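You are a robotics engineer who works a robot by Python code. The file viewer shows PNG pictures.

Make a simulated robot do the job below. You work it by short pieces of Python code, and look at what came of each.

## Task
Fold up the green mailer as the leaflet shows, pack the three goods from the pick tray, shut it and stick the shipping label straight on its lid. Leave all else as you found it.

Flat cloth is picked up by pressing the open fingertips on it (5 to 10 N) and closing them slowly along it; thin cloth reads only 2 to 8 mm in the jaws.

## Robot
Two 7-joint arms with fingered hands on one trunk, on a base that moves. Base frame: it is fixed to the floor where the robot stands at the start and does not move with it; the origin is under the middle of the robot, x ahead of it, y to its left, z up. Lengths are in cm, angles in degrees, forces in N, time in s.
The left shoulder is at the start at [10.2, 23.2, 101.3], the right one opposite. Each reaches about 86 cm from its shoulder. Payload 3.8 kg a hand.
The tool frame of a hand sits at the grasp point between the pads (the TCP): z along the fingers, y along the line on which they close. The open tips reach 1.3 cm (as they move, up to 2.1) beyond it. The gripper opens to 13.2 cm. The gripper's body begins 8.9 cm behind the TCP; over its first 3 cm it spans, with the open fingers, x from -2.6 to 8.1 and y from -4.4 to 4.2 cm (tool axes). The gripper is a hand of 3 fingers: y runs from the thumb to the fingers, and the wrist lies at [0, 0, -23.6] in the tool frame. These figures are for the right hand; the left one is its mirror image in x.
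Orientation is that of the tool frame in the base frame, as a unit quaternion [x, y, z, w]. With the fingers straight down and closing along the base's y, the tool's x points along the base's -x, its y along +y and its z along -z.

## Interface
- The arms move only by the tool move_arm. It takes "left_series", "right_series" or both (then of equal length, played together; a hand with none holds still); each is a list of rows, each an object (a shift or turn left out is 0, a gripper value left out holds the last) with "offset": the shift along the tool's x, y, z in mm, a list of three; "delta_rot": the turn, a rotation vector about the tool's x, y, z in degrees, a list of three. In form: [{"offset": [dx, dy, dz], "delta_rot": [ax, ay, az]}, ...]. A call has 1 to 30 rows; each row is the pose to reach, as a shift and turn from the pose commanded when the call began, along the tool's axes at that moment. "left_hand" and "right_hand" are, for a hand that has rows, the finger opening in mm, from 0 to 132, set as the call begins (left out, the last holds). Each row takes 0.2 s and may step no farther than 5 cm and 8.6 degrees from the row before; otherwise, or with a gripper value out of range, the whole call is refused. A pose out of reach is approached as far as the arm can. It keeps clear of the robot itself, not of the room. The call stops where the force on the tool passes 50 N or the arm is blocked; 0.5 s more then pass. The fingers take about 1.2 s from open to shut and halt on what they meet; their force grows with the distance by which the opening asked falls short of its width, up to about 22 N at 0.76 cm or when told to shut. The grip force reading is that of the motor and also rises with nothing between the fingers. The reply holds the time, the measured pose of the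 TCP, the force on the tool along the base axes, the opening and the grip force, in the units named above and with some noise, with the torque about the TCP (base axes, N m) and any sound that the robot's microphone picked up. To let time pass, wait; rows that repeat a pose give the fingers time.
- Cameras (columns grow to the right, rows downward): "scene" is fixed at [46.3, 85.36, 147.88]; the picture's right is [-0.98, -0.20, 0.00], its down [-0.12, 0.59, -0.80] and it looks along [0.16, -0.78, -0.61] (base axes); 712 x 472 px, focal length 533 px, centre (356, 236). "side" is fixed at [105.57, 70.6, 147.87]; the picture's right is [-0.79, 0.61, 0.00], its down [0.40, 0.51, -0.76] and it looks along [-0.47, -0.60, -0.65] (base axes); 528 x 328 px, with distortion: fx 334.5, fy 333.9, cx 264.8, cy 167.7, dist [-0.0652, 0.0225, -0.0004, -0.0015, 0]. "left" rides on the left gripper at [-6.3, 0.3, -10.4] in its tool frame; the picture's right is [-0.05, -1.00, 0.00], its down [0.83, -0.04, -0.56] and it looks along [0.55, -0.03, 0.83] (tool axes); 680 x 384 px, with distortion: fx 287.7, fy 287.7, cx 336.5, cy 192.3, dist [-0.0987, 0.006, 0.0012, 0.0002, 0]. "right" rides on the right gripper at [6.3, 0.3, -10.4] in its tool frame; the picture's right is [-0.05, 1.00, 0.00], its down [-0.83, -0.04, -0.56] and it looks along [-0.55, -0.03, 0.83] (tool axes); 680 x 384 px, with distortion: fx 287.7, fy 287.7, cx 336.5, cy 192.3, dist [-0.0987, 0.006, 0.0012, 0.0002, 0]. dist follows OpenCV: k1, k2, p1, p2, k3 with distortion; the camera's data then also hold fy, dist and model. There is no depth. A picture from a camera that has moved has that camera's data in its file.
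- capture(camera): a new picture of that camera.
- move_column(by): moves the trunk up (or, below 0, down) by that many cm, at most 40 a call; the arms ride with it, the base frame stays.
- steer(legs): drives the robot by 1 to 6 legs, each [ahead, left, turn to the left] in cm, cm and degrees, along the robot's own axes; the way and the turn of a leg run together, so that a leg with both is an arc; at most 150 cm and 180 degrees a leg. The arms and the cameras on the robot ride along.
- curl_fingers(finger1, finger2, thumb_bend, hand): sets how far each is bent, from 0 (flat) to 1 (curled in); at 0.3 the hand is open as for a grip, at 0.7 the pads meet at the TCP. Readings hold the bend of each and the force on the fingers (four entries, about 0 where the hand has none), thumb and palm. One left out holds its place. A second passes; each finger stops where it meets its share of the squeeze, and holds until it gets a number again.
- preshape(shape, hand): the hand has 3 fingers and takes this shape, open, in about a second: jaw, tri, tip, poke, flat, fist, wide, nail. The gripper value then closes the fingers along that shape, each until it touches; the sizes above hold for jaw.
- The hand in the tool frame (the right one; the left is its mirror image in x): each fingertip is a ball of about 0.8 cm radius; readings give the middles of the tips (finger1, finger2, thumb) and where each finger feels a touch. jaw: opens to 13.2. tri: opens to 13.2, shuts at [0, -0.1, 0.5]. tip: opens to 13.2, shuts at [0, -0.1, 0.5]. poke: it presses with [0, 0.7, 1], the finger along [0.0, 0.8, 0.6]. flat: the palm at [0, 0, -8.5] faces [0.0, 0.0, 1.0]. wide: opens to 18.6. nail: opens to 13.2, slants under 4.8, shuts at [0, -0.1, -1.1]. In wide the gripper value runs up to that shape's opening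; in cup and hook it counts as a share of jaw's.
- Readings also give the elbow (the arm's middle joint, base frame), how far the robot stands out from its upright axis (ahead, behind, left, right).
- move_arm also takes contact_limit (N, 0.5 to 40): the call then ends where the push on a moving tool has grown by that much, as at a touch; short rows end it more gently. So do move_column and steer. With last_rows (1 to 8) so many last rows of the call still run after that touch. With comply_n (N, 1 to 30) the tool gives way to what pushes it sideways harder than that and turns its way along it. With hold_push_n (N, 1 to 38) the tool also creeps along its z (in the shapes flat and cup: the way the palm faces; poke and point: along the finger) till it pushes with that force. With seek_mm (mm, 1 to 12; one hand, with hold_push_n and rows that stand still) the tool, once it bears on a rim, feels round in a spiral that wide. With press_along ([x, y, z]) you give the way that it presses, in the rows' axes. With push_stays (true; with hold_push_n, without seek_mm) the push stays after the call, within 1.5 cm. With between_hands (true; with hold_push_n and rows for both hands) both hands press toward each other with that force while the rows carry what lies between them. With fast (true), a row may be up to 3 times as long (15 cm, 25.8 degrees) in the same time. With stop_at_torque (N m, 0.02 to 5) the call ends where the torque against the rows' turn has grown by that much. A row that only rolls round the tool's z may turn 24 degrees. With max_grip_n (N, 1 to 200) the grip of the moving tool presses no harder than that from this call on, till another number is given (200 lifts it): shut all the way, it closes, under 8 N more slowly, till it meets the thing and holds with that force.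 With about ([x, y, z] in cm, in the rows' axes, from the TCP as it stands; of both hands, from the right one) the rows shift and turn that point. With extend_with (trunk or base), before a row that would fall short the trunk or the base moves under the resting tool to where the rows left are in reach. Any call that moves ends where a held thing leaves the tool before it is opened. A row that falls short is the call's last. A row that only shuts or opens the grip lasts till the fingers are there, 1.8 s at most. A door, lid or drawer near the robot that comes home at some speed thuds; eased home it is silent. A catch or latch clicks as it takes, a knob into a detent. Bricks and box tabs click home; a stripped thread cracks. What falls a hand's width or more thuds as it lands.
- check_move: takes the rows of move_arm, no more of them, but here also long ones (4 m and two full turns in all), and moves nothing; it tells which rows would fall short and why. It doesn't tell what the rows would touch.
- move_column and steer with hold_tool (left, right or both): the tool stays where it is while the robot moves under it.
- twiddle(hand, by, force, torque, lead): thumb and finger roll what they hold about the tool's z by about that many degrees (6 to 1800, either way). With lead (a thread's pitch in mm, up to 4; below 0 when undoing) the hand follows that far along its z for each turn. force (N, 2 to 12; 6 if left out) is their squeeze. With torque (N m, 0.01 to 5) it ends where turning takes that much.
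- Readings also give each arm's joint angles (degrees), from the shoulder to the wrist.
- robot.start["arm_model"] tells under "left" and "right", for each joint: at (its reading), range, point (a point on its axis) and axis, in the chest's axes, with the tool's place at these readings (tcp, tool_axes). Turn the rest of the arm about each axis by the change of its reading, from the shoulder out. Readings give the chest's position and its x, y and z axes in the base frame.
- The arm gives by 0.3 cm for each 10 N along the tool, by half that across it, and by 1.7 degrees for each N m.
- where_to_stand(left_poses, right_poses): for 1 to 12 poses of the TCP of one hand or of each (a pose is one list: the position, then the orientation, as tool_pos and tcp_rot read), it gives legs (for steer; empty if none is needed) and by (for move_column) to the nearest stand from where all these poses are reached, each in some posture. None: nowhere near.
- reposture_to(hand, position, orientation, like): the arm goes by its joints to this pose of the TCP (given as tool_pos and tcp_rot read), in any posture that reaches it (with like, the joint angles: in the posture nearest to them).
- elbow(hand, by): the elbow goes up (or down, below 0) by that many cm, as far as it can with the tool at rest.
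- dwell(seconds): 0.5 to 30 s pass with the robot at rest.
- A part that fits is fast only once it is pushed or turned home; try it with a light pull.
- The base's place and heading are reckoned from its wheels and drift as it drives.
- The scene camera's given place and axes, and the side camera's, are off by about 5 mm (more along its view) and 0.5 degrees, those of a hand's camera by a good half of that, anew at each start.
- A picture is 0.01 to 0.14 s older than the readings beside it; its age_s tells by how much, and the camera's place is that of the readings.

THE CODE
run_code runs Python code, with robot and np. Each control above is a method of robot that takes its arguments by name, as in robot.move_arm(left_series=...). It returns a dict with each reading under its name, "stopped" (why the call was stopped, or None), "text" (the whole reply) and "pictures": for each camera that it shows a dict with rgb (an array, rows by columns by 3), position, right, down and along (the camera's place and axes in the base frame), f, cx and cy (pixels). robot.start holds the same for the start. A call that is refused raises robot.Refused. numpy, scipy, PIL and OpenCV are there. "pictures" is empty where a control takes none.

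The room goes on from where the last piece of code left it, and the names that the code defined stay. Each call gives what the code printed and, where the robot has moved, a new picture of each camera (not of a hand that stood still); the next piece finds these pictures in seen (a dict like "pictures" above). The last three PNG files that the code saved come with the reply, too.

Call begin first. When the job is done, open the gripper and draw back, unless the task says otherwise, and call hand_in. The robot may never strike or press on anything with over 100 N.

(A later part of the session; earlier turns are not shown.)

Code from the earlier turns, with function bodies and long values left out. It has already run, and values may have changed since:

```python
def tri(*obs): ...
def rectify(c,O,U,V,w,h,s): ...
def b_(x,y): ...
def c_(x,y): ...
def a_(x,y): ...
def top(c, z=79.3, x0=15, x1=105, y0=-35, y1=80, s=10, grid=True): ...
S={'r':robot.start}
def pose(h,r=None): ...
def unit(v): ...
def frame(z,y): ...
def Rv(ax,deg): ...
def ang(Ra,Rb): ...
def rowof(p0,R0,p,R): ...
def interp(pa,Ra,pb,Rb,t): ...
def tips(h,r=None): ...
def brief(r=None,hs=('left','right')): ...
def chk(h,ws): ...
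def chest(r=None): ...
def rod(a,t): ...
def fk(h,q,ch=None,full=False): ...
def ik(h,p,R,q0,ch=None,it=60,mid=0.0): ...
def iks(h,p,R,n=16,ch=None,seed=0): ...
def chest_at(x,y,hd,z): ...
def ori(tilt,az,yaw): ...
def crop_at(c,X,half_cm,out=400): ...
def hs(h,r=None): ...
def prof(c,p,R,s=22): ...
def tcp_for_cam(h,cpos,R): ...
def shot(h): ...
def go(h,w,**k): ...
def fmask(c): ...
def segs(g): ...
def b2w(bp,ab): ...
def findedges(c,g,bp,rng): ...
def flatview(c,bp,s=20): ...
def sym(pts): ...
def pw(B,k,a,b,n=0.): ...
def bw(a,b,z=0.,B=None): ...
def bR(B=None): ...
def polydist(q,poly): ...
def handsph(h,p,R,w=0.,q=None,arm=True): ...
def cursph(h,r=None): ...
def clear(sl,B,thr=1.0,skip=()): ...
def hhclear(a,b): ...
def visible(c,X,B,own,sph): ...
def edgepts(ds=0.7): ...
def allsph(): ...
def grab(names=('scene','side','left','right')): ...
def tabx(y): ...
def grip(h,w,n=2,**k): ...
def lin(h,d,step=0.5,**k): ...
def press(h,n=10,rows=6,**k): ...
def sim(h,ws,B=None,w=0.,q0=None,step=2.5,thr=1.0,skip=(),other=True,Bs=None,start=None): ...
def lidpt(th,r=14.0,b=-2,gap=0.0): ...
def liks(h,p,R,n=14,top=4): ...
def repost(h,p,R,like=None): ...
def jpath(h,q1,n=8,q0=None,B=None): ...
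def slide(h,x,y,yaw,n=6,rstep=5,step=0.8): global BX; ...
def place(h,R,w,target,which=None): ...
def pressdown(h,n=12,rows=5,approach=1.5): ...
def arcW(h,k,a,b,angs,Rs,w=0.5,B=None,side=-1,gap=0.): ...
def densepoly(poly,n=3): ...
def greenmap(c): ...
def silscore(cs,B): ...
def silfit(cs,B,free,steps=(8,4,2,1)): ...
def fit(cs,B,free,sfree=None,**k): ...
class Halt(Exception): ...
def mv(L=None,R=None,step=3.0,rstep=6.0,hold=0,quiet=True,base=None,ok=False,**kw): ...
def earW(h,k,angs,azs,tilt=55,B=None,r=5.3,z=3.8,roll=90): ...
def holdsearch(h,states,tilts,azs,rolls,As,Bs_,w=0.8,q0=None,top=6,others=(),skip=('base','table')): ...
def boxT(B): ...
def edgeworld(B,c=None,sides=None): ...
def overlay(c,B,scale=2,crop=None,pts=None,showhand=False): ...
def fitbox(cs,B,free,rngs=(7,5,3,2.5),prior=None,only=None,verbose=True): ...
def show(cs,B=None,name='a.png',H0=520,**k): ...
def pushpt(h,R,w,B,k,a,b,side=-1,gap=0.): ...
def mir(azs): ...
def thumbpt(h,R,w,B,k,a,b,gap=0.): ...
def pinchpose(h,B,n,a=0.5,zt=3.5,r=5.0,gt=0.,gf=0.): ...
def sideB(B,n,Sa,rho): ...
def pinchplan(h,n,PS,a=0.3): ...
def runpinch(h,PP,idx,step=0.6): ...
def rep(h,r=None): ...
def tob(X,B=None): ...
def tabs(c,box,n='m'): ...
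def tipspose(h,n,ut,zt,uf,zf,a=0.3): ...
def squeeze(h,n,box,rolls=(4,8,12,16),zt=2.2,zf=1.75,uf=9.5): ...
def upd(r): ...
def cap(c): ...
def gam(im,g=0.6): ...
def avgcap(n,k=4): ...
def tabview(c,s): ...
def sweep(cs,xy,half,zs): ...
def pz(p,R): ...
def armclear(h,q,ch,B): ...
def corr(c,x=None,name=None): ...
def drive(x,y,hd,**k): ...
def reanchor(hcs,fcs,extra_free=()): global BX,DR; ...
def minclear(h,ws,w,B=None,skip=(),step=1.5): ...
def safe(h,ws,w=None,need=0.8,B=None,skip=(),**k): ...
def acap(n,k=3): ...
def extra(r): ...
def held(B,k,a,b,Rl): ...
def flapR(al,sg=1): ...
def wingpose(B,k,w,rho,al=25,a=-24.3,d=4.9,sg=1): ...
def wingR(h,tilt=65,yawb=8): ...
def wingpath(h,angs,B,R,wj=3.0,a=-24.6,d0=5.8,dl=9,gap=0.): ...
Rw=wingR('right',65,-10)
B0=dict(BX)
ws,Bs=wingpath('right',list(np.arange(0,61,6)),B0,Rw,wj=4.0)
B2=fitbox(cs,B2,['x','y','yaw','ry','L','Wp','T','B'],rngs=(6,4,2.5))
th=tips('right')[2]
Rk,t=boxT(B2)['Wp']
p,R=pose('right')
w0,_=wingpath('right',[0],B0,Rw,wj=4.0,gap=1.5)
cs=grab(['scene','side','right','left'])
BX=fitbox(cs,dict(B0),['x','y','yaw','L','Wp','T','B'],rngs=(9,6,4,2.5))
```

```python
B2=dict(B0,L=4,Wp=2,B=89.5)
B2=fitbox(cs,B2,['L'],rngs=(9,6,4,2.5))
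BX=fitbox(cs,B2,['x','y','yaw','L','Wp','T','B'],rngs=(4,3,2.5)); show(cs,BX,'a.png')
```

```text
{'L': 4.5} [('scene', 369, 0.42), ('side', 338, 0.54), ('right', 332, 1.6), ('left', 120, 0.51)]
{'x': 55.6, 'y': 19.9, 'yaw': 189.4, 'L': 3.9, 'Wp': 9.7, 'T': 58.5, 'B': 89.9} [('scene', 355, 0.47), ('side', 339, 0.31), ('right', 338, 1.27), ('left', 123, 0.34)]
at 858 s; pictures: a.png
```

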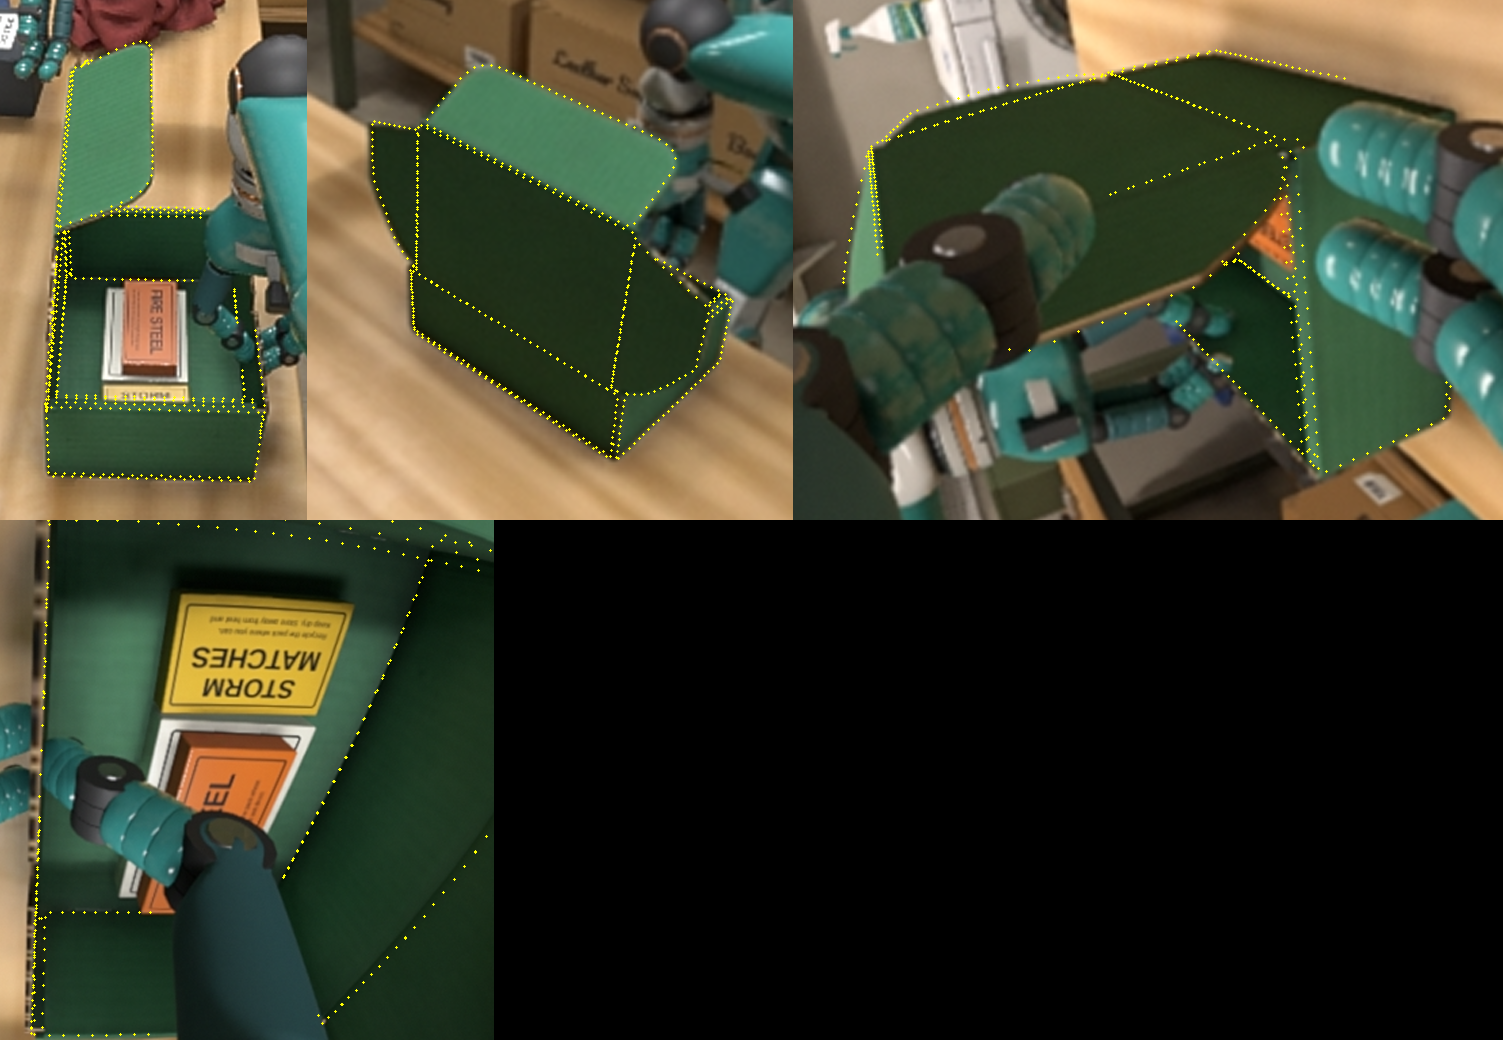

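```python
BX.update(Wp=8.,T=60.)
B0=dict(BX)
SCH=lambda w: float(np.interp(w,[0,30,60,90,110,130],[10,35,58,78,88,96]))
al=20
P0=wingpose(B0,'Wp',8,SCH(8),al)
pre=[(bw(-7,27,20),P0[1]),(P0[0]-P0[1][:,2]*4.5,P0[1])]
ws=[wingpose(B0,'Wp',w,SCH(w),al) for w in (8,30,60,90,110,128)]
sim('right',pre+ws,w=2.6,Bs=[B0,B0]+[dict(B0,Wp=w) for w in (8,30,60,90,110,128)],thr=1.5); t=chk('right',pre+ws); print(t[:200])
r=safe('right',pre,w=2.6,need=1.0,step=1.5,hold=1)
cs=grab(['scene','side','right']); show(cs,BX,'a.png')
```

```text
0 [ 66.9  -5.6 100.1] err 0.0 margin 29 [ 73  74 -51  66 -23  67   0] {} 
1 [63.9  1.5 98.3] err 0.0 margin 51 [ 71  75 -52  82 -24  52   4] {} 
2 [64.5  5.7 96.8] err 0.0 margin 61 [ 73  70 -55  82 -27  47   6] {'Wp': ('f2tip', 1.1)} 
3 [62.7  6.  96.7] err 0.0 margin 37 [ 70  80 -60 106 -31  14  18] {'Wp': ('f2tip', 1.1)} 
4 [60.6  7.4 96.6] err 0.0 margin 16 [ 95  82 -94 128 -17 -33  18] {'Wp': ('thtip', 1.2)} 
5 [59.5  9.7 96.5] err 0.0 margin 10 [ 94  67 -90 134  -4 -72  13] {'Wp': ('thtip', 1.1)} 
6 [59.5 11.4 96.6] err 0.0 margin 11 [ 93  56 -86 131   1 -89  12] {'Wp': ('thtip', 0.9)} 
7 [60.  12.9 96.6] err 0.0 margin 16 [ 93  48 -84 126   3 -99  13] {'Wp': ('thtip', 0.6)} ('palm', 'wrist', 2.5)
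every row is in reach
right fingertips at the last pose, as now bent (base frame): [[59.9, 15.7, 95.2], [60.6, 15.7, 97.5], [60.7, 10.0, 96.4]]
at 864 s; pictures: scene, right, side, a.png
```

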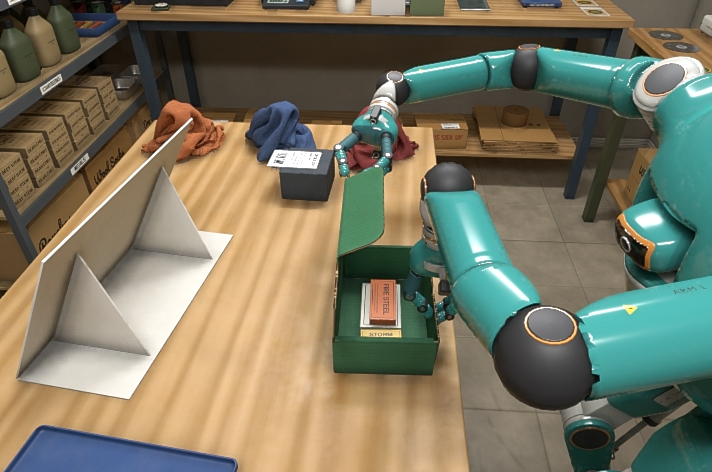

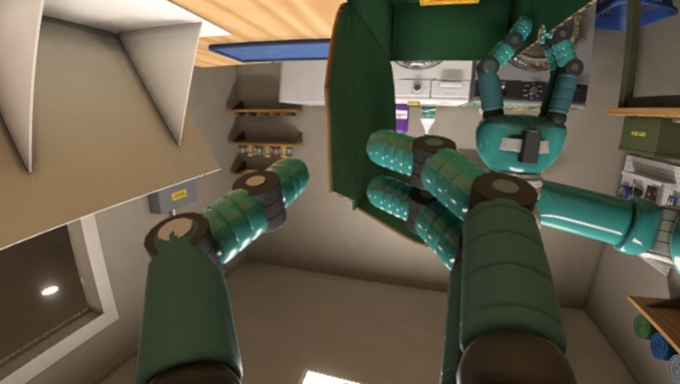

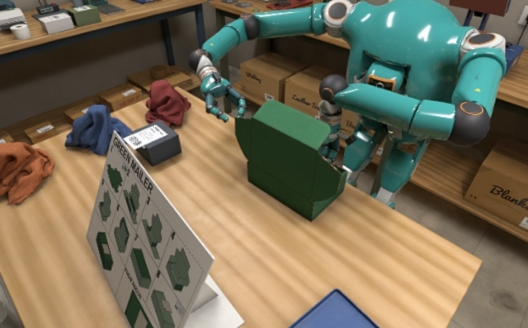

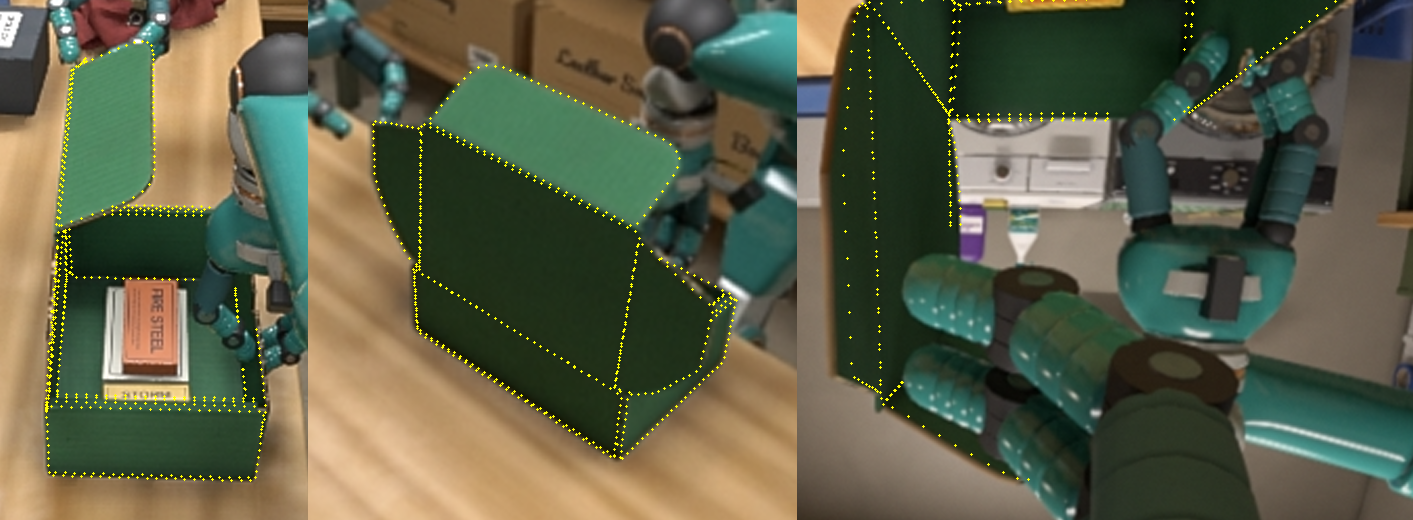

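```python
SCH=lambda w: float(np.interp(w,[0,30,60,90,110,130],[10,33,56,73,81,88]))
def wp(B,k,w,al=20,d=4.8,L=None,sg=1,rho=None):
    Bq=dict(B) if L is None else dict(B,L=L)
    p,R=wingpose(Bq,k,w,SCH(w) if rho is None else rho,al,d=d,sg=sg); return (p-R[:,2]*0.47,R)
cs=grab(['scene','side','right'])
B0=fitbox(cs,B0,['L','Wp'],rngs=(4,3,2.5)); w0=B0['Wp']; L0=B0['L']
r=go('right',[wp(B0,'Wp',w0)],step=0.6,contact_limit=2.5)
r=grip('right',0,n=5,max_grip_n=200); brief()
LS=lambda w: float(np.interp(w,[w0,50],[L0,0]))
r=go('right',[wp(B0,'Wp',w,L=LS(w)) for w in np.arange(w0+4,61,4)],ok=True); brief(); print(S['r']['right_joint angles'])
cs=grab(['scene','side','right'])
B2=fitbox(cs,dict(B0,Wp=48,L=3),['L','Wp'],rngs=(9,6,4,2.5)); B2=fitbox(cs,B2,['x','y','yaw','L','Wp'],rngs=(4,2.5)); show(cs,B2,'a.png')
```

```text
{'L': 3.7, 'Wp': 5.5} [('scene', 362, 0.47), ('side', 336, 0.38), ('right', 261, 0.56)]
t 868.3 stopped: None {}
  left [47.15 21.94 85.86] z [-0. -0. -1.] y [-0.99 -0.13  0.  ] F [-0.2, 2.0, 10.9] w 0.11 g 18.2 ff [10.5, 9.2, 0.0, 0.1, 20.6, 0.0]
  right [64.63  5.34 96.97] z [ 0.09  0.94 -0.33] y [-0.99  0.08 -0.06] F [-0.5, 1.0, -0.5] w 0.05 g 22.0 ff [9.6, 9.5, 0.0, 0.1, 18.6, 0.0]
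t 871.3 stopped: None {}
  left [47.2  21.96 85.83] z [-0.   -0.01 -1.  ] y [-0.99 -0.13  0.  ] F [1.7, 0.9, 11.7] w 0.1 g 18.3 ff [10.6, 8.5, 0.0, 0.0, 21.4, 0.0]
  right [61.29  6.99 97.07] z [ 0.66  0.67 -0.34] y [-0.71  0.71  0.  ] F [0.4, -2.8, 1.1] w 0.05 g 22.0 ff [9.2, 9.2, 0.1, 0.1, 20.3, 0.0]
[109.0, 82.0, -109.5, 123.3, -24.4, -24.1, 31.6]
{'L': 1.5, 'Wp': 53.6} [('scene', 342, 0.52), ('side', 349, 0.23), ('right', 179, 1.21)]
{'x': 55.6, 'y': 20.0, 'yaw': 190.2, 'L': 1.4, 'Wp': 53.2} [('scene', 350, 0.43), ('side', 354, 0.42), ('right', 179, 0.5)]
at 871 s; pictures: scene, right, side, a.png
```

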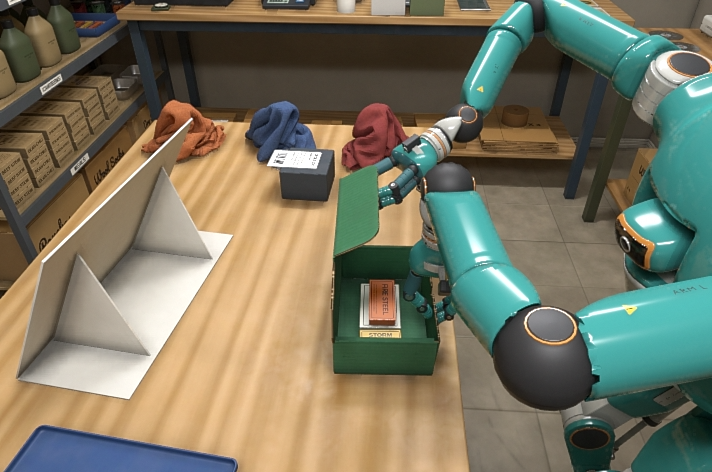

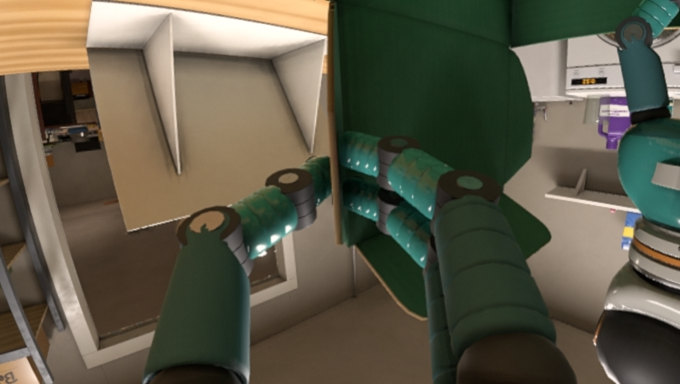

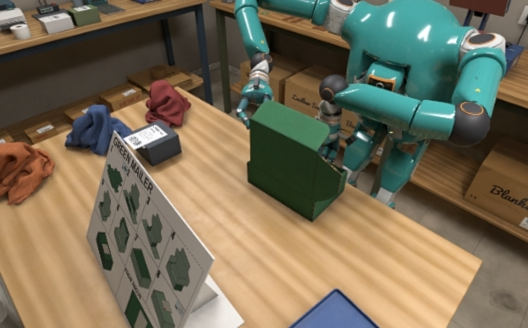

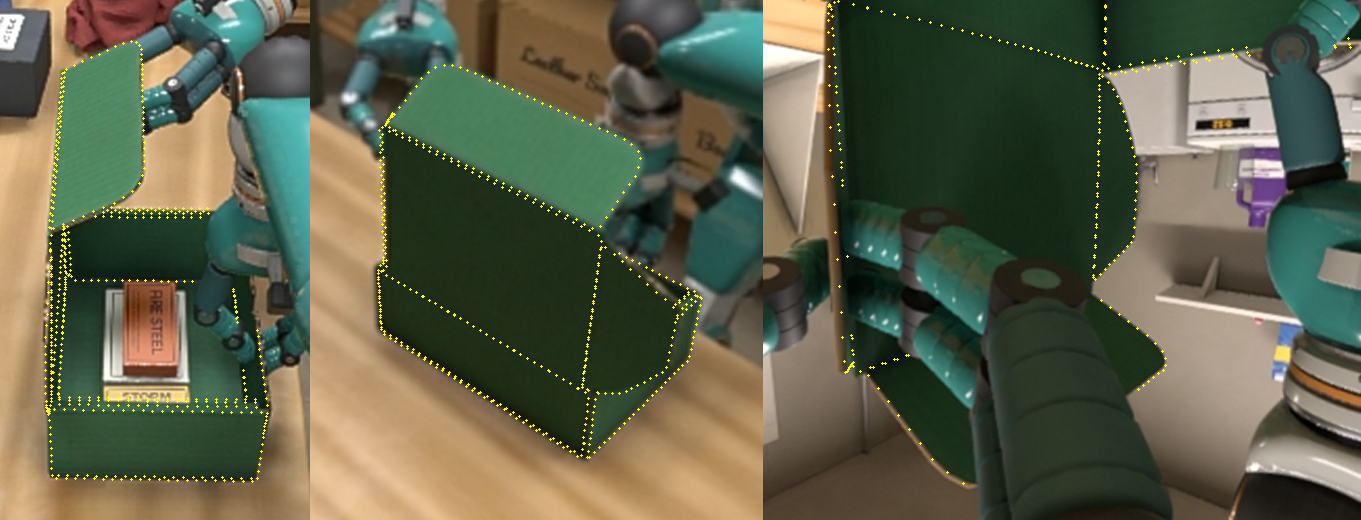

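```python
ws=[wp(B0,'Wp',w,L=-1) for w in np.arange(62,123,5)]
print(minclear('right',ws[::3]+ws[-1:],0.2,skip=('Wp',)), chk('right',ws)[:100])
r=go('right',ws,ok=True); brief(); print(S['r']['right_joint angles'], S['r']['right_ft_torque'])
cs=grab(['scene','side','right'])
B2=fitbox(cs,dict(B2,Wp=114,L=0),['L','Wp'],rngs=(9,6,4,2.5)); B2=fitbox(cs,B2,['x','y','yaw','L','Wp'],rngs=(4,2.5)); show(cs,B2,'a.png')
```

```text
('L', 'f2tip', 2.1) every row is in reach
right fingertips at the last pose, as now bent (base frame): [[59.8, 13.2, 95.
t 874.3 stopped: None {}
  left [47.17 22.   85.88] z [ 0. -0. -1.] y [-0.99 -0.13 -0.  ] F [2.8, 2.8, 11.6] w 0.11 g 17.7 ff [10.9, 7.6, 0.0, 0.1, 23.0, 0.0]
  right [60.09 12.41 97.21] z [ 0.9   0.23 -0.36] y [-0.24  0.97 -0.  ] F [0.6, -3.4, 0.4] w 0.05 g 22.3 ff [12.8, 7.1, 0.0, 0.1, 24.0, 0.0]
[118.9, 54.4, -110.8, 129.3, 12.8, -79.3, 30.7] [0.05, -0.04, -0.12]
{'L': 3.4, 'Wp': 119.0} [('scene', 239, 0.52), ('side', 306, 0.51), ('right', 81, 0.4)]
{'x': 55.7, 'y': 20.3, 'yaw': 192.0, 'L': 3.2, 'Wp': 115.7} [('scene', 257, 0.55), ('side', 329, 0.35), ('right', 106, 0.43)]
at 874 s; pictures: scene, right, side, a.png
```

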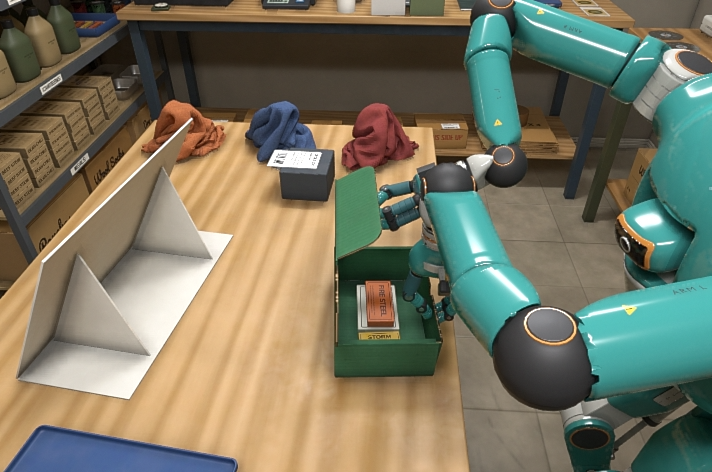

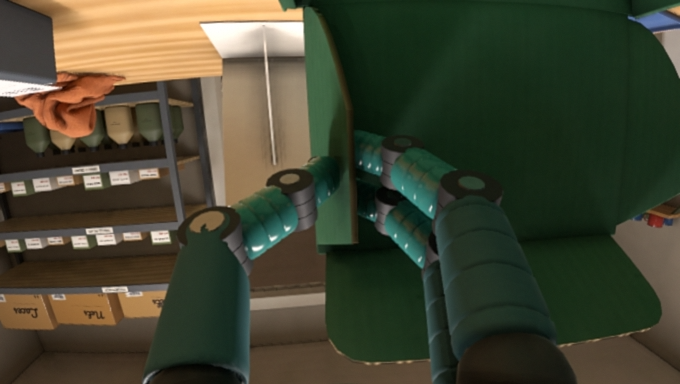

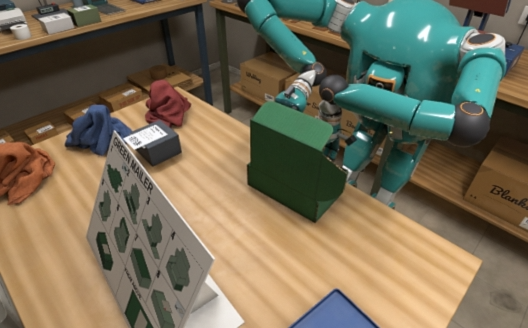

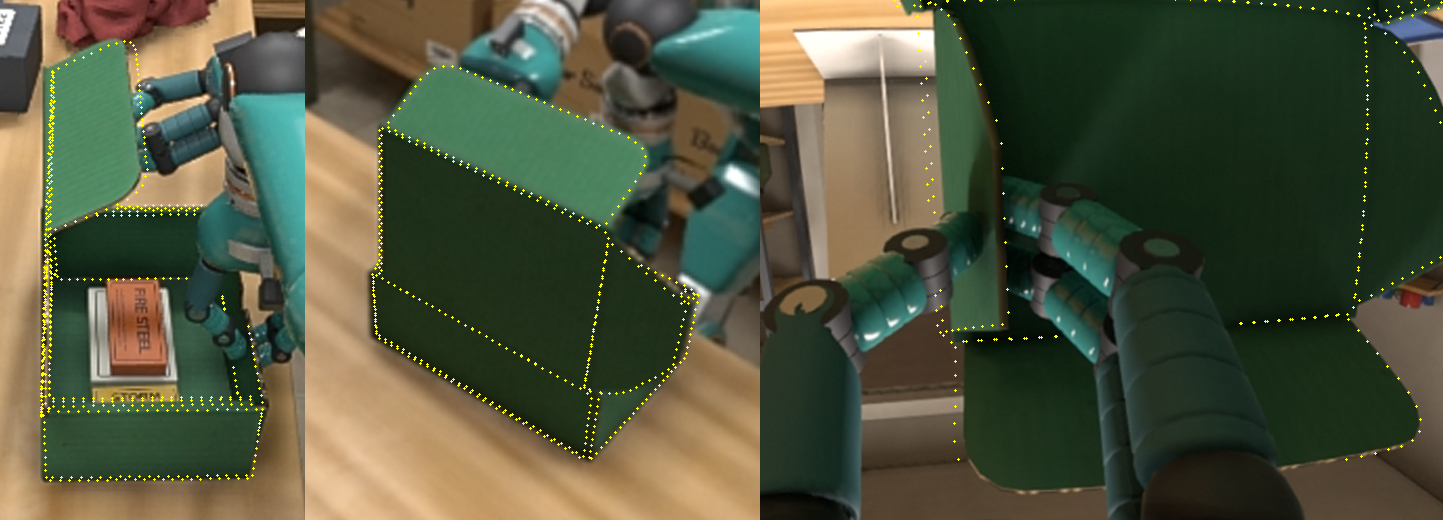

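```python
cs=grab(['scene','side','right','left'])
B3=fitbox(cs,dict(B2,Wp=110,rx=0),['x','y','z','yaw','rx','ry','L','Wp'],rngs=(9,6,4,2.5)); show(cs,B3,'a.png')
Rk,t=boxT(B3)['Wp']; print(np.round([Rk.T@(x-t) for x in tips('right')],2))
```

```text
{'x': 56.2, 'y': 20.7, 'z': 80.29, 'yaw': 193.3, 'rx': 0.4, 'ry': 1.9, 'L': 0.2, 'Wp': 113.0} [('scene', 310, 0.39), ('side', 330, 0.34), ('right', 153, 1.03), ('left', 157, 0.45)]
[[-23.08  16.25   0.18]
 [-25.25  15.33   0.32]
 [-24.13  15.37  -1.07]]
at 874 s; pictures: a.png
```

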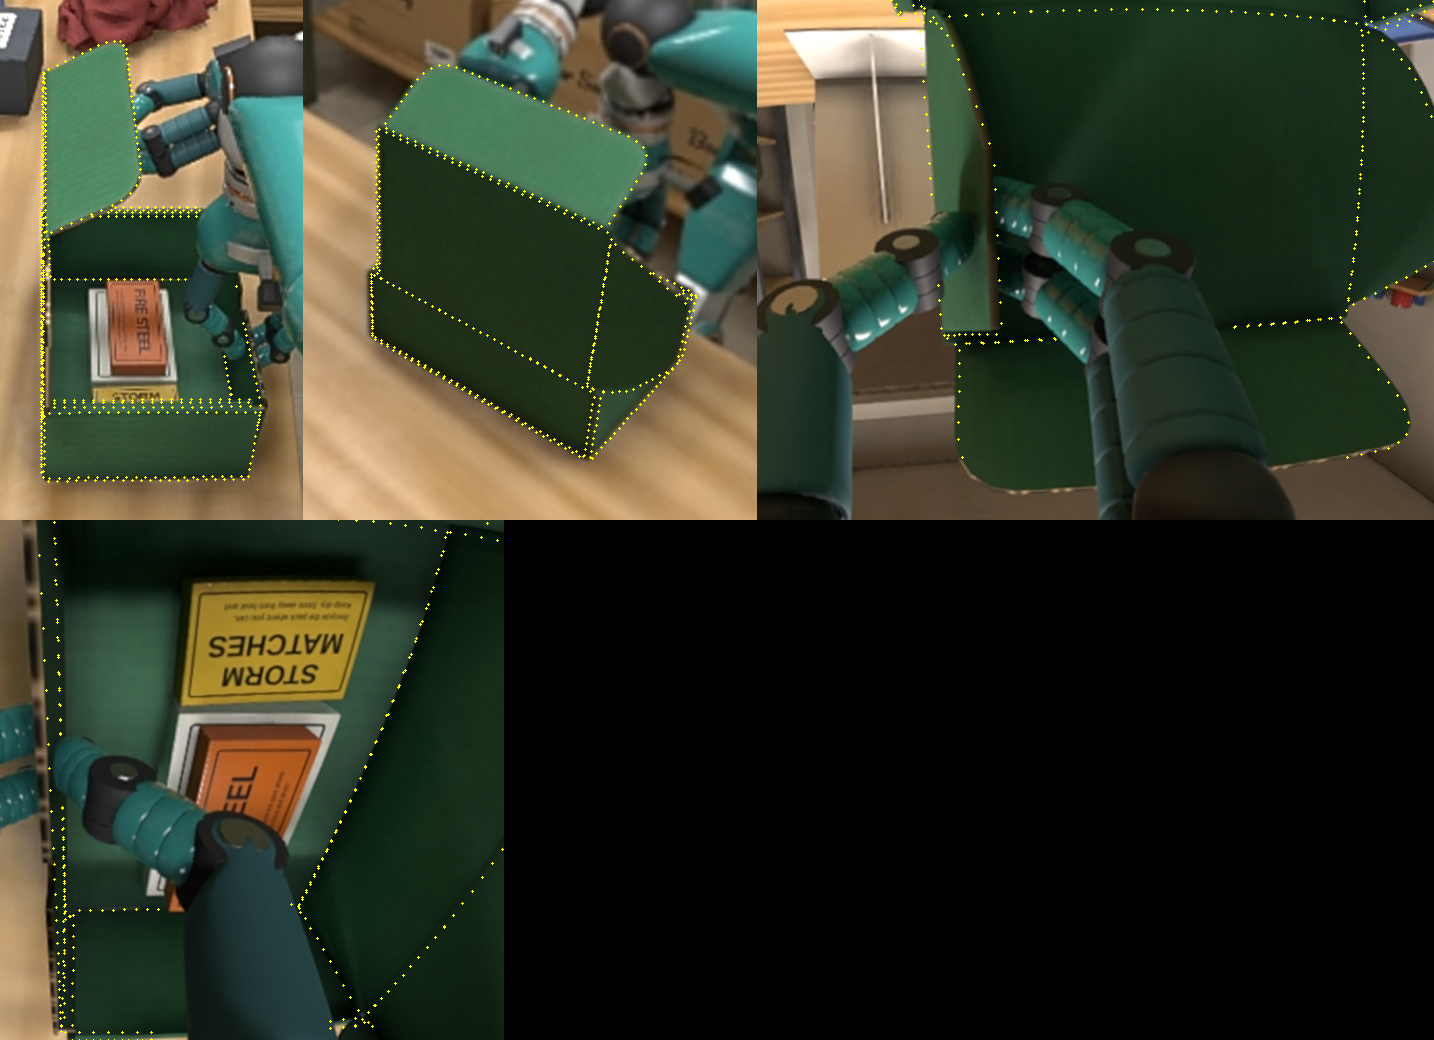

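```python
p,R=pose('right'); Rk,t=boxT(B3)['Wp']; loc=Rk.T@(p-t)
def follow(Bn,k,loc): Rk,t=boxT(Bn)[k]; return Rk@loc+t
ws=[(follow(dict(B3,Wp=B3['Wp']+dw,L=B3['L']+dw*0.35),'Wp',loc),Rv([0,0,1],-dw*0.35)@R) for dw in (3,6,9,12)]
print(minclear('right',ws,0.2,B=B3,skip=('Wp',)), chk('right',ws)[:60])
r=go('right',ws,ok=True)
cs=grab(['scene','side','right'])
B4=fitbox(cs,dict(B3,Wp=B3['Wp']+8,L=B3['L']+4),['x','y','yaw','ry','L','Wp'],rngs=(6,4,2.5))
r=upd(robot.dwell(seconds=10)); print(r['right_mean force'],r['left_mean force'])
cs=grab(['scene','side','right'])
B4=fitbox(cs,B4,['x','y','yaw','ry','L','Wp'],rngs=(4,2.5)); show(cs,B4,'a.png')
```

```text
('palm', 'wrist', 2.7) every row is in reach
right fingertips at the last pose, as 
{'x': 56.0, 'y': 20.8, 'yaw': 194.3, 'ry': 1.1, 'L': 4.4, 'Wp': 120.6} [('scene', 374, 0.49), ('side', 308, 0.43), ('right', 156, 0.63)]
[2.86, -4.51, 0.81] [0.74, 3.8, 11.83]
{'x': 56.0, 'y': 20.9, 'yaw': 194.6, 'ry': 1.2, 'L': 4.1, 'Wp': 119.3} [('scene', 380, 0.45), ('side', 309, 0.45), ('right', 138, 0.64)]
at 886 s; pictures: scene, right, side, a.png
```

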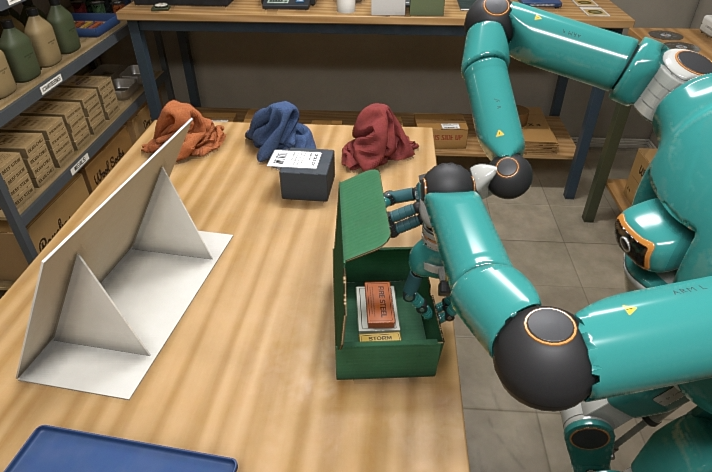

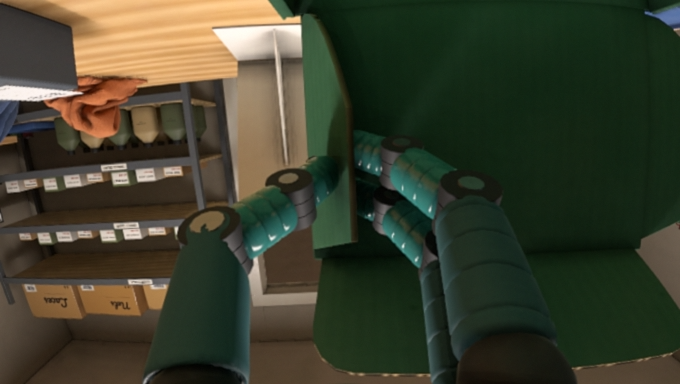

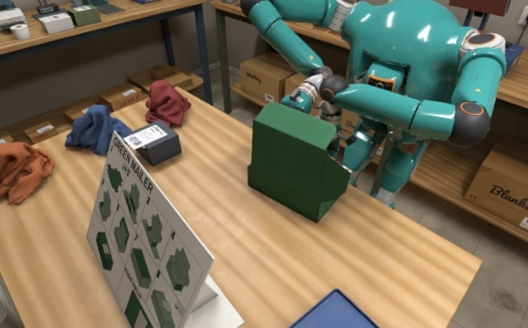

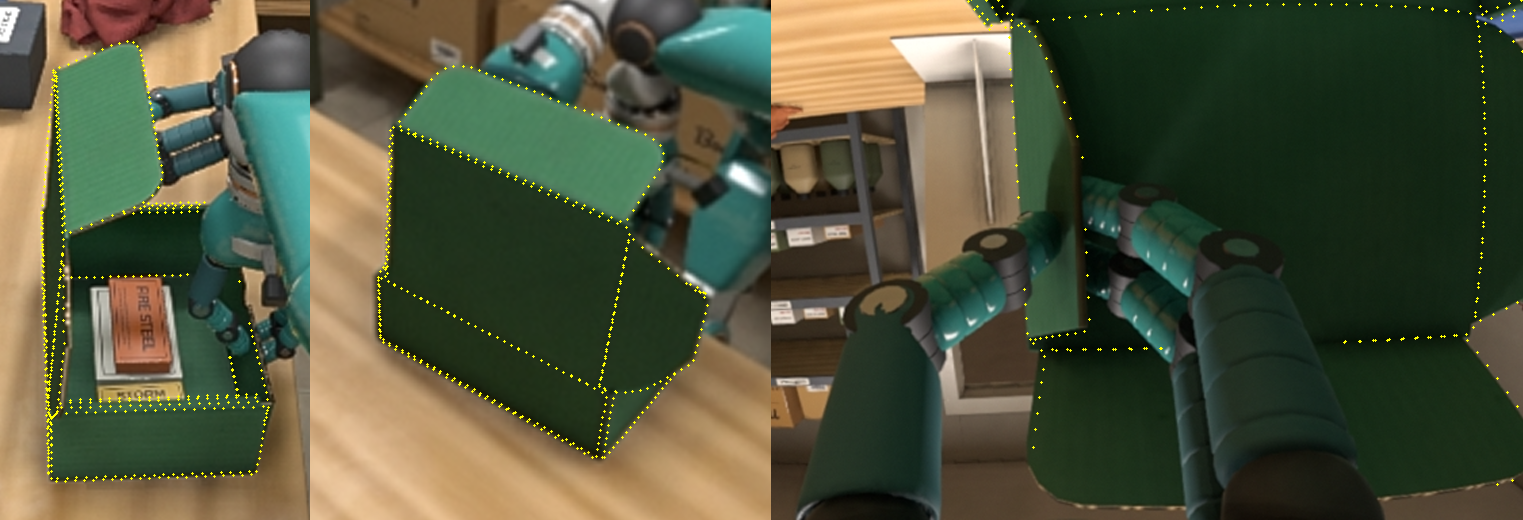

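```python
p,R=pose('right'); Rk,t=boxT(B4)['Wp']; loc=Rk.T@(p-t)
ws=[(follow(dict(B4,Wp=B4['Wp']-dw,L=B4['L']-dw*0.05),'Wp',loc),Rv([0,0,1],dw*0.2)@R) for dw in np.arange(4,33,4)]
r=go('right',ws,ok=True,hold=2); print(r.get('right_mean force'))
r=grip('right',34,n=4); brief()
cs=grab(['scene','side','right','left'])
B5=fitbox(cs,dict(B4,Wp=88,ry=0,rx=0,z=80.13,yaw=193),['x','y','yaw','L','Wp'],rngs=(9,6,4,2.5)); show(cs,B5,'a.png')
```

```text
[0.78, 0.46, 0.15]
t 889.8 stopped: None {}
  left [47.25 22.   85.8 ] z [ 0. -0. -1.] y [-0.99 -0.13  0.  ] F [1.6, 3.7, 12.0] w 0.12 g 18.2 ff [11.6, 6.2, 0.0, 0.0, 21.4, 0.0]
  right [60.09 10.76 96.96] z [ 0.89  0.26 -0.36] y [-0.28  0.96  0.  ] F [0.1, -0.8, -0.4] w 3.37 g 0.0 ff [0.0, 0.0, 0.0, 0.0, 0.0, 0.0]
{'x': 55.9, 'y': 20.8, 'yaw': 194.8, 'L': 3.6, 'Wp': 85.1} [('scene', 278, 0.5), ('side', 314, 0.53), ('right', 182, 0.5), ('left', 139, 1.46)]
at 890 s; pictures: scene, right, side, a.png
```

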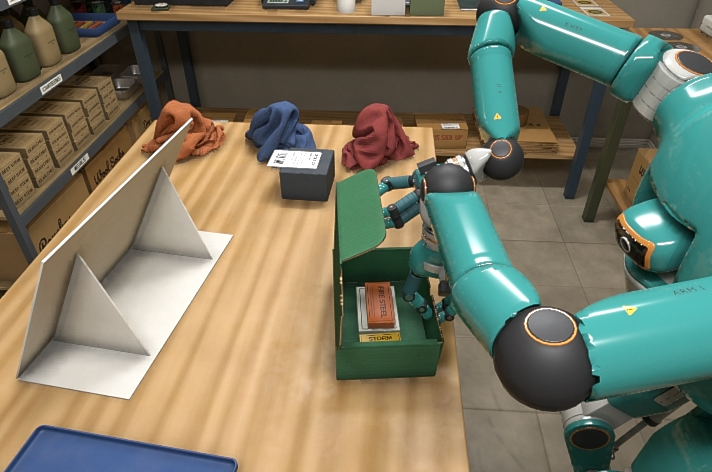

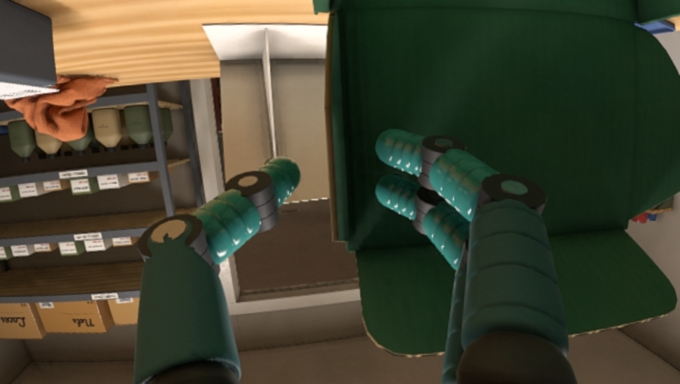

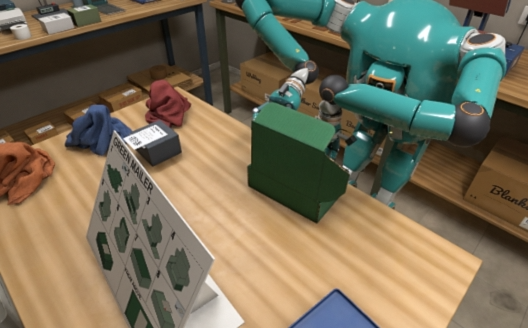

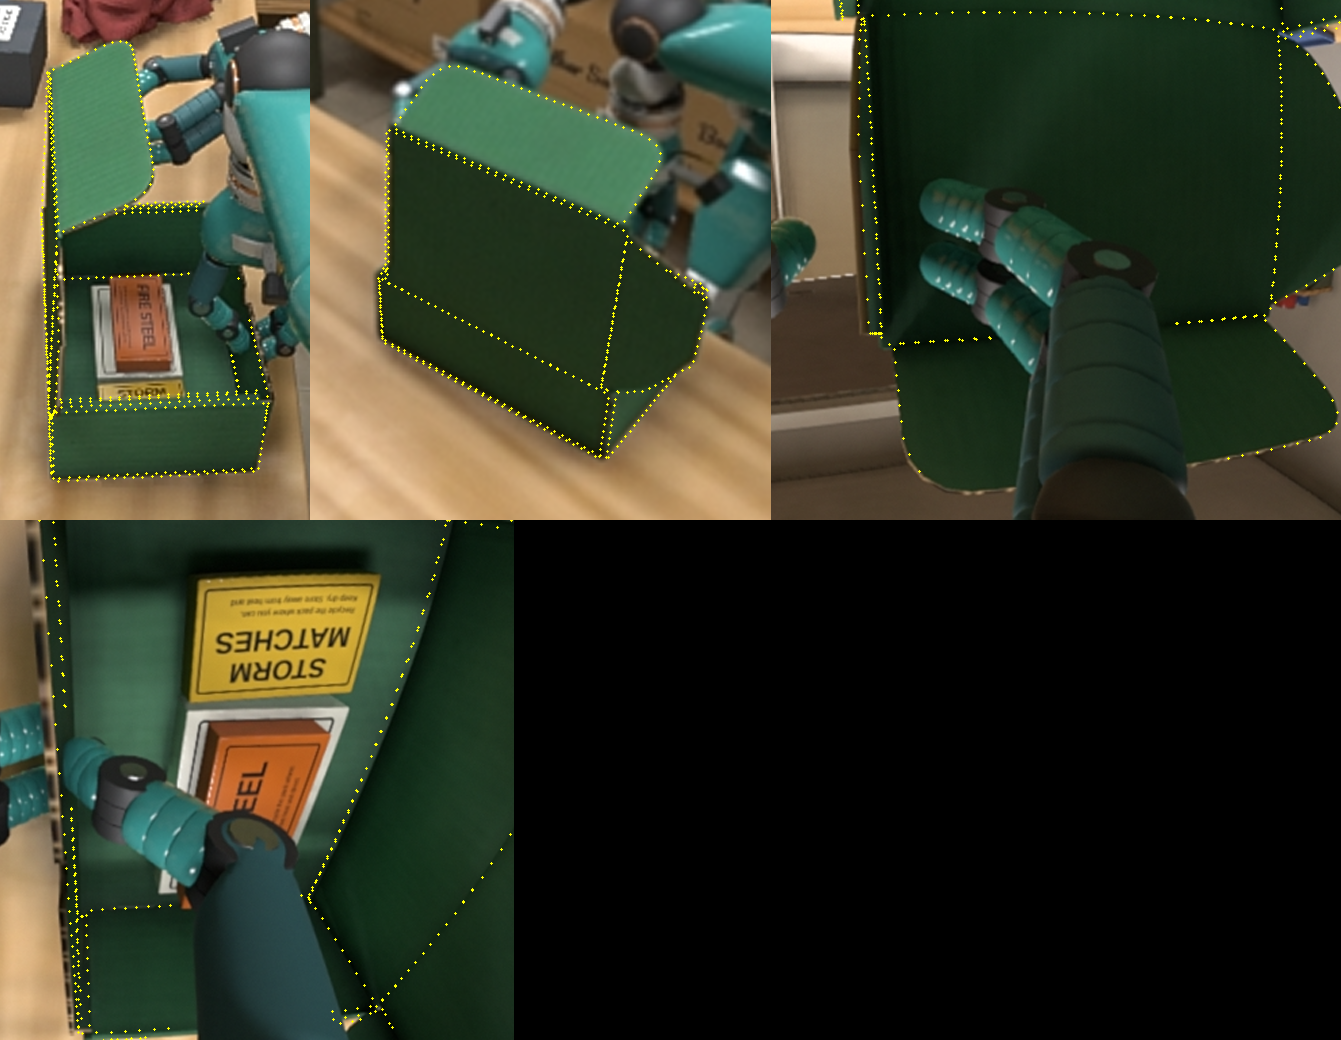

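```python
B5=fitbox(cs,dict(B5,F=85),['x','y','yaw','F','B','L','Wp','T'],rngs=(6,4,2.5)); BX=dict(B5); show(cs,BX,'a.png')
print(np.round([tob(t) for t in tips('left')],2))
# right hand at its far end
SCH=lambda w: float(np.interp(w,[0,30,60,90,110,135],[10,33,56,76,87,100]))
pe=wp(BX,'Wp',137,L=0); qr=np.array(S['r']['right_joint angles']); qr,e,m=ik('right',*pe,qr,mid=0.3); print(np.round(qr),e,m)
rs=handsph('right',*pe,0.2,qr)
def holdR(ta,tb):
    Rb_=bR(); z=unit(-Rb_[:,0]*np.tan(np.radians(ta))+Rb_[:,1]*np.tan(np.radians(tb))-np.array([0,0,1.])); return frame(z,Rb_[:,0])
res=[]
for ta in (10,15,20):
  for tb in (0,10,20):
    for (a_,b_,z_) in ((0,-1.2,3.2),(0,0,3.2),(0,-5.8,1.6)):
        R_=holdR(ta,tb); p_=place('left',R_,0.6,bw(a_,b_,z_)); q,e,m=ik('left',p_,R_,np.array(S['r']['left_joint angles']),mid=0.3)
        sl=handsph('left',p_,R_,0.6,q); c=clear(sl,dict(BX,L=3),9,('base','table')); cm=min(c,key=lambda x:x[2]); hh=hhclear(sl,rs)
        res.append((min(cm[2],hh[2]),ta,tb,a_,b_,cm,hh,int(m)))
for x in sorted(res,reverse=True)[:14]: print(x)
```

```text
{'x': 56.2, 'y': 20.9, 'yaw': 194.5, 'F': 85.1, 'B': 93.1, 'L': 0.1, 'Wp': 85.0, 'T': 59.4} [('scene', 287, 0.53), ('side', 318, 0.57), ('right', 183, 0.37), ('left', 191, 0.38)]
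[[ 9.02 -4.57  5.26]
 [ 9.02 -2.14  5.2 ]
 [ 7.61 -3.2   5.37]]
[ 111.   44. -101.  122.   14.  -95.   29.] 4.1328426136497623e-14 20.361759868172754
(2.3, 20, 20, 0, 0, ('F', 'f1prox', 2.3), ('palm', 'f1prox', 2.6), 39)
(2.3, 20, 20, 0, -1.2, ('F', 'f1prox', 2.3), ('palm', 'f1prox', 3.8), 38)
(2.1, 20, 0, 0, -5.8, ('F', 'f1prox', 2.1), ('wrist', 'palm', 3.1), 37)
(1.7, 20, 10, 0, -5.8, ('Im', 'f1prox', 1.7), ('wrist', 'palm', 5.9), 36)
(1.6, 15, 10, 0, -5.8, ('T', 'wrist', 1.6), ('wrist', 'palm', 6.2), 40)
(1.4, 15, 0, 0, -5.8, ('T', 'fore', 1.4), ('wrist', 'palm', 3.4), 37)
(1.3, 20, 10, 0, -1.2, ('F', 'f1prox', 2.2), ('wrist', 'palm', 1.3), 42)
(1.0, 15, 10, 0, -1.2, ('T', 'wrist', 1.0), ('wrist', 'palm', 1.8), 42)
(0.9, 15, 20, 0, 0, ('T', 'wrist', 0.9), ('palm', 'f1prox', 2.7), 43)
(0.9, 15, 20, 0, -1.2, ('T', 'wrist', 0.9), ('palm', 'f1prox', 3.8), 41)
(0.7, 20, 20, 0, -5.8, ('Im', 'f1prox', 0.7), ('palm', 'f1prox', 8.6), 33)
(0.7, 15, 20, 0, -5.8, ('Im', 'f1prox', 0.7), ('palm', 'f1prox', 8.6), 37)
(0.7, 15, 10, 0, 0, ('T', 'wrist', 1.0), ('wrist', 'palm', 0.7), 42)
(0.7, 10, 20, 0, -5.8, ('Im', 'f1prox', 0.7), ('palm', 'f1prox', 8.6), 42)
at 890 s; pictures: a.png
```

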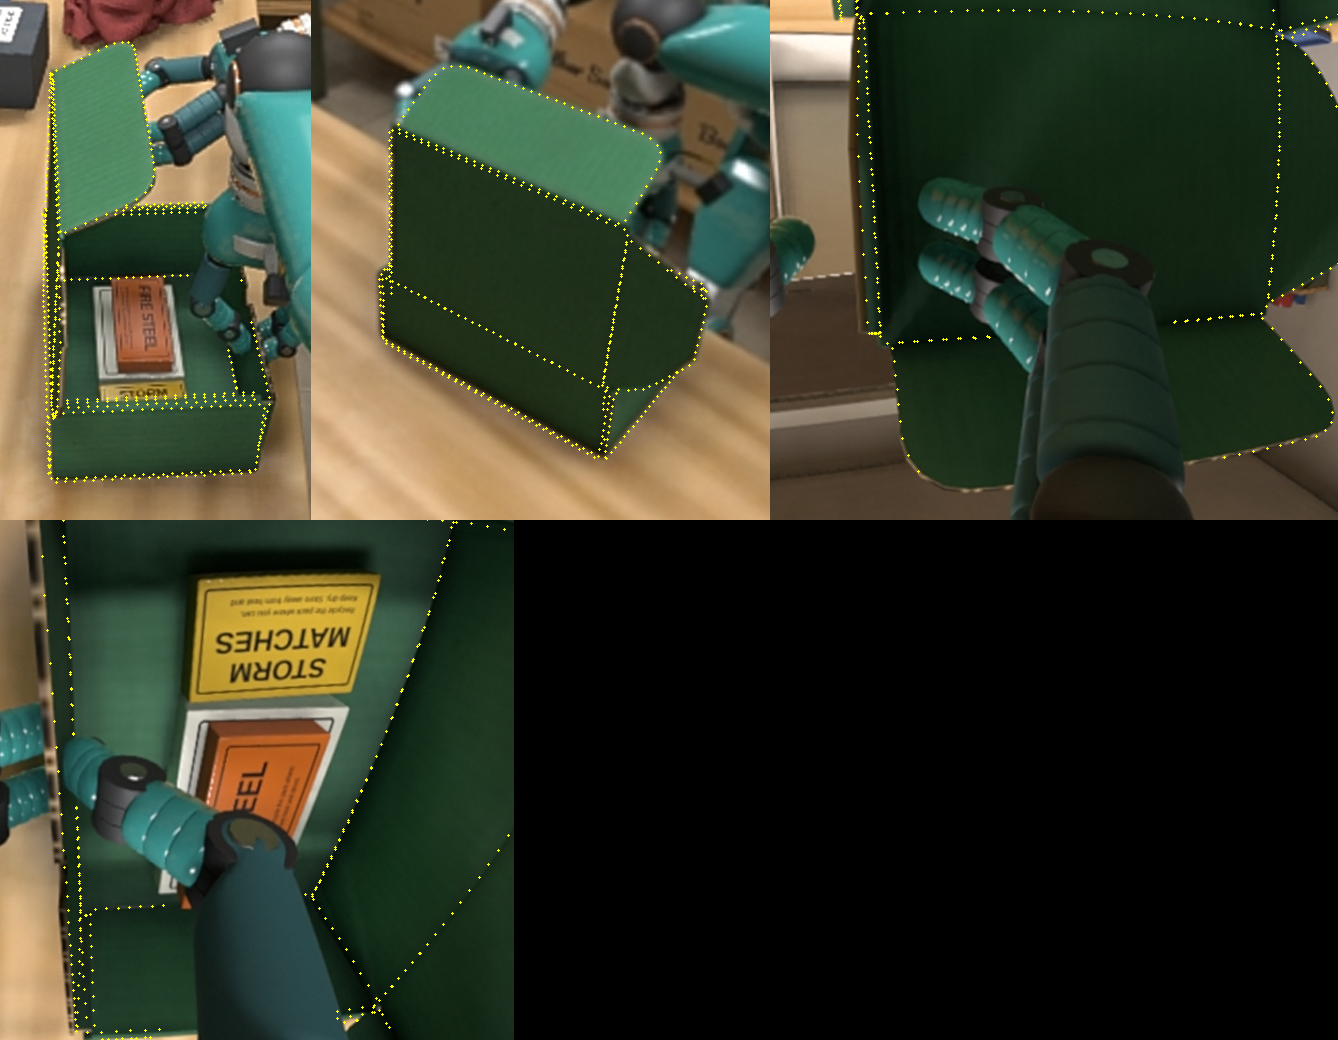

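```python
p,R=pose('left'); Rn=ori(0,0,BX['yaw'])
r=go('left',[(p+[0,0,0.3],R)],step=0.15)
r=go('left',[(p+[0,0,0.3]-bR()[:,0]*0.35,Rn)],step=0.1,rstep=2)
r=grip('left',22,n=3)
p,R=pose('left'); r=go('left',[(p+[0,0,4.5],R)],step=0.8,contact_limit=3)
RH=holdR(20,20); ph=place('left',RH,0.6,bw(0,-0.2,3.15))
ws=[(ph-RH[:,2]*7.5+bR()[:,0]*0.5,RH),(ph+[0,0,1.2],RH)]
sim('left',ws,w=0.6,thr=2.5)
r=safe('left',ws,w=0.6,need=0.8,step=1.0)
cs=grab(['scene','side','left','right']); BX=fitbox(cs,dict(BX,F=87.5,B=91),['x','y','yaw','F','B','L','Wp'],rngs=(6,4,2.5)); show(cs,BX,'a.png')
```

```text
0 [52.8 23.  91.9] err 0.0 margin 27 [  97   54  -70  115 -111   71   97] {'F': ('f1tip', 1.5)} 
1 [56.3 21.4 86.5] err 0.0 margin 31 [  95   48  -75  105 -116   65   95] {'F': ('f1prox', 2.4)} 
{'x': 56.3, 'y': 21.0, 'yaw': 194.5, 'F': 86.6, 'B': 92.9, 'L': -0.8, 'Wp': 83.9} [('scene', 258, 0.38), ('side', 320, 0.47), ('left', 184, 0.52), ('right', 185, 0.54)]
at 899 s; pictures: scene, left, side, a.png
```

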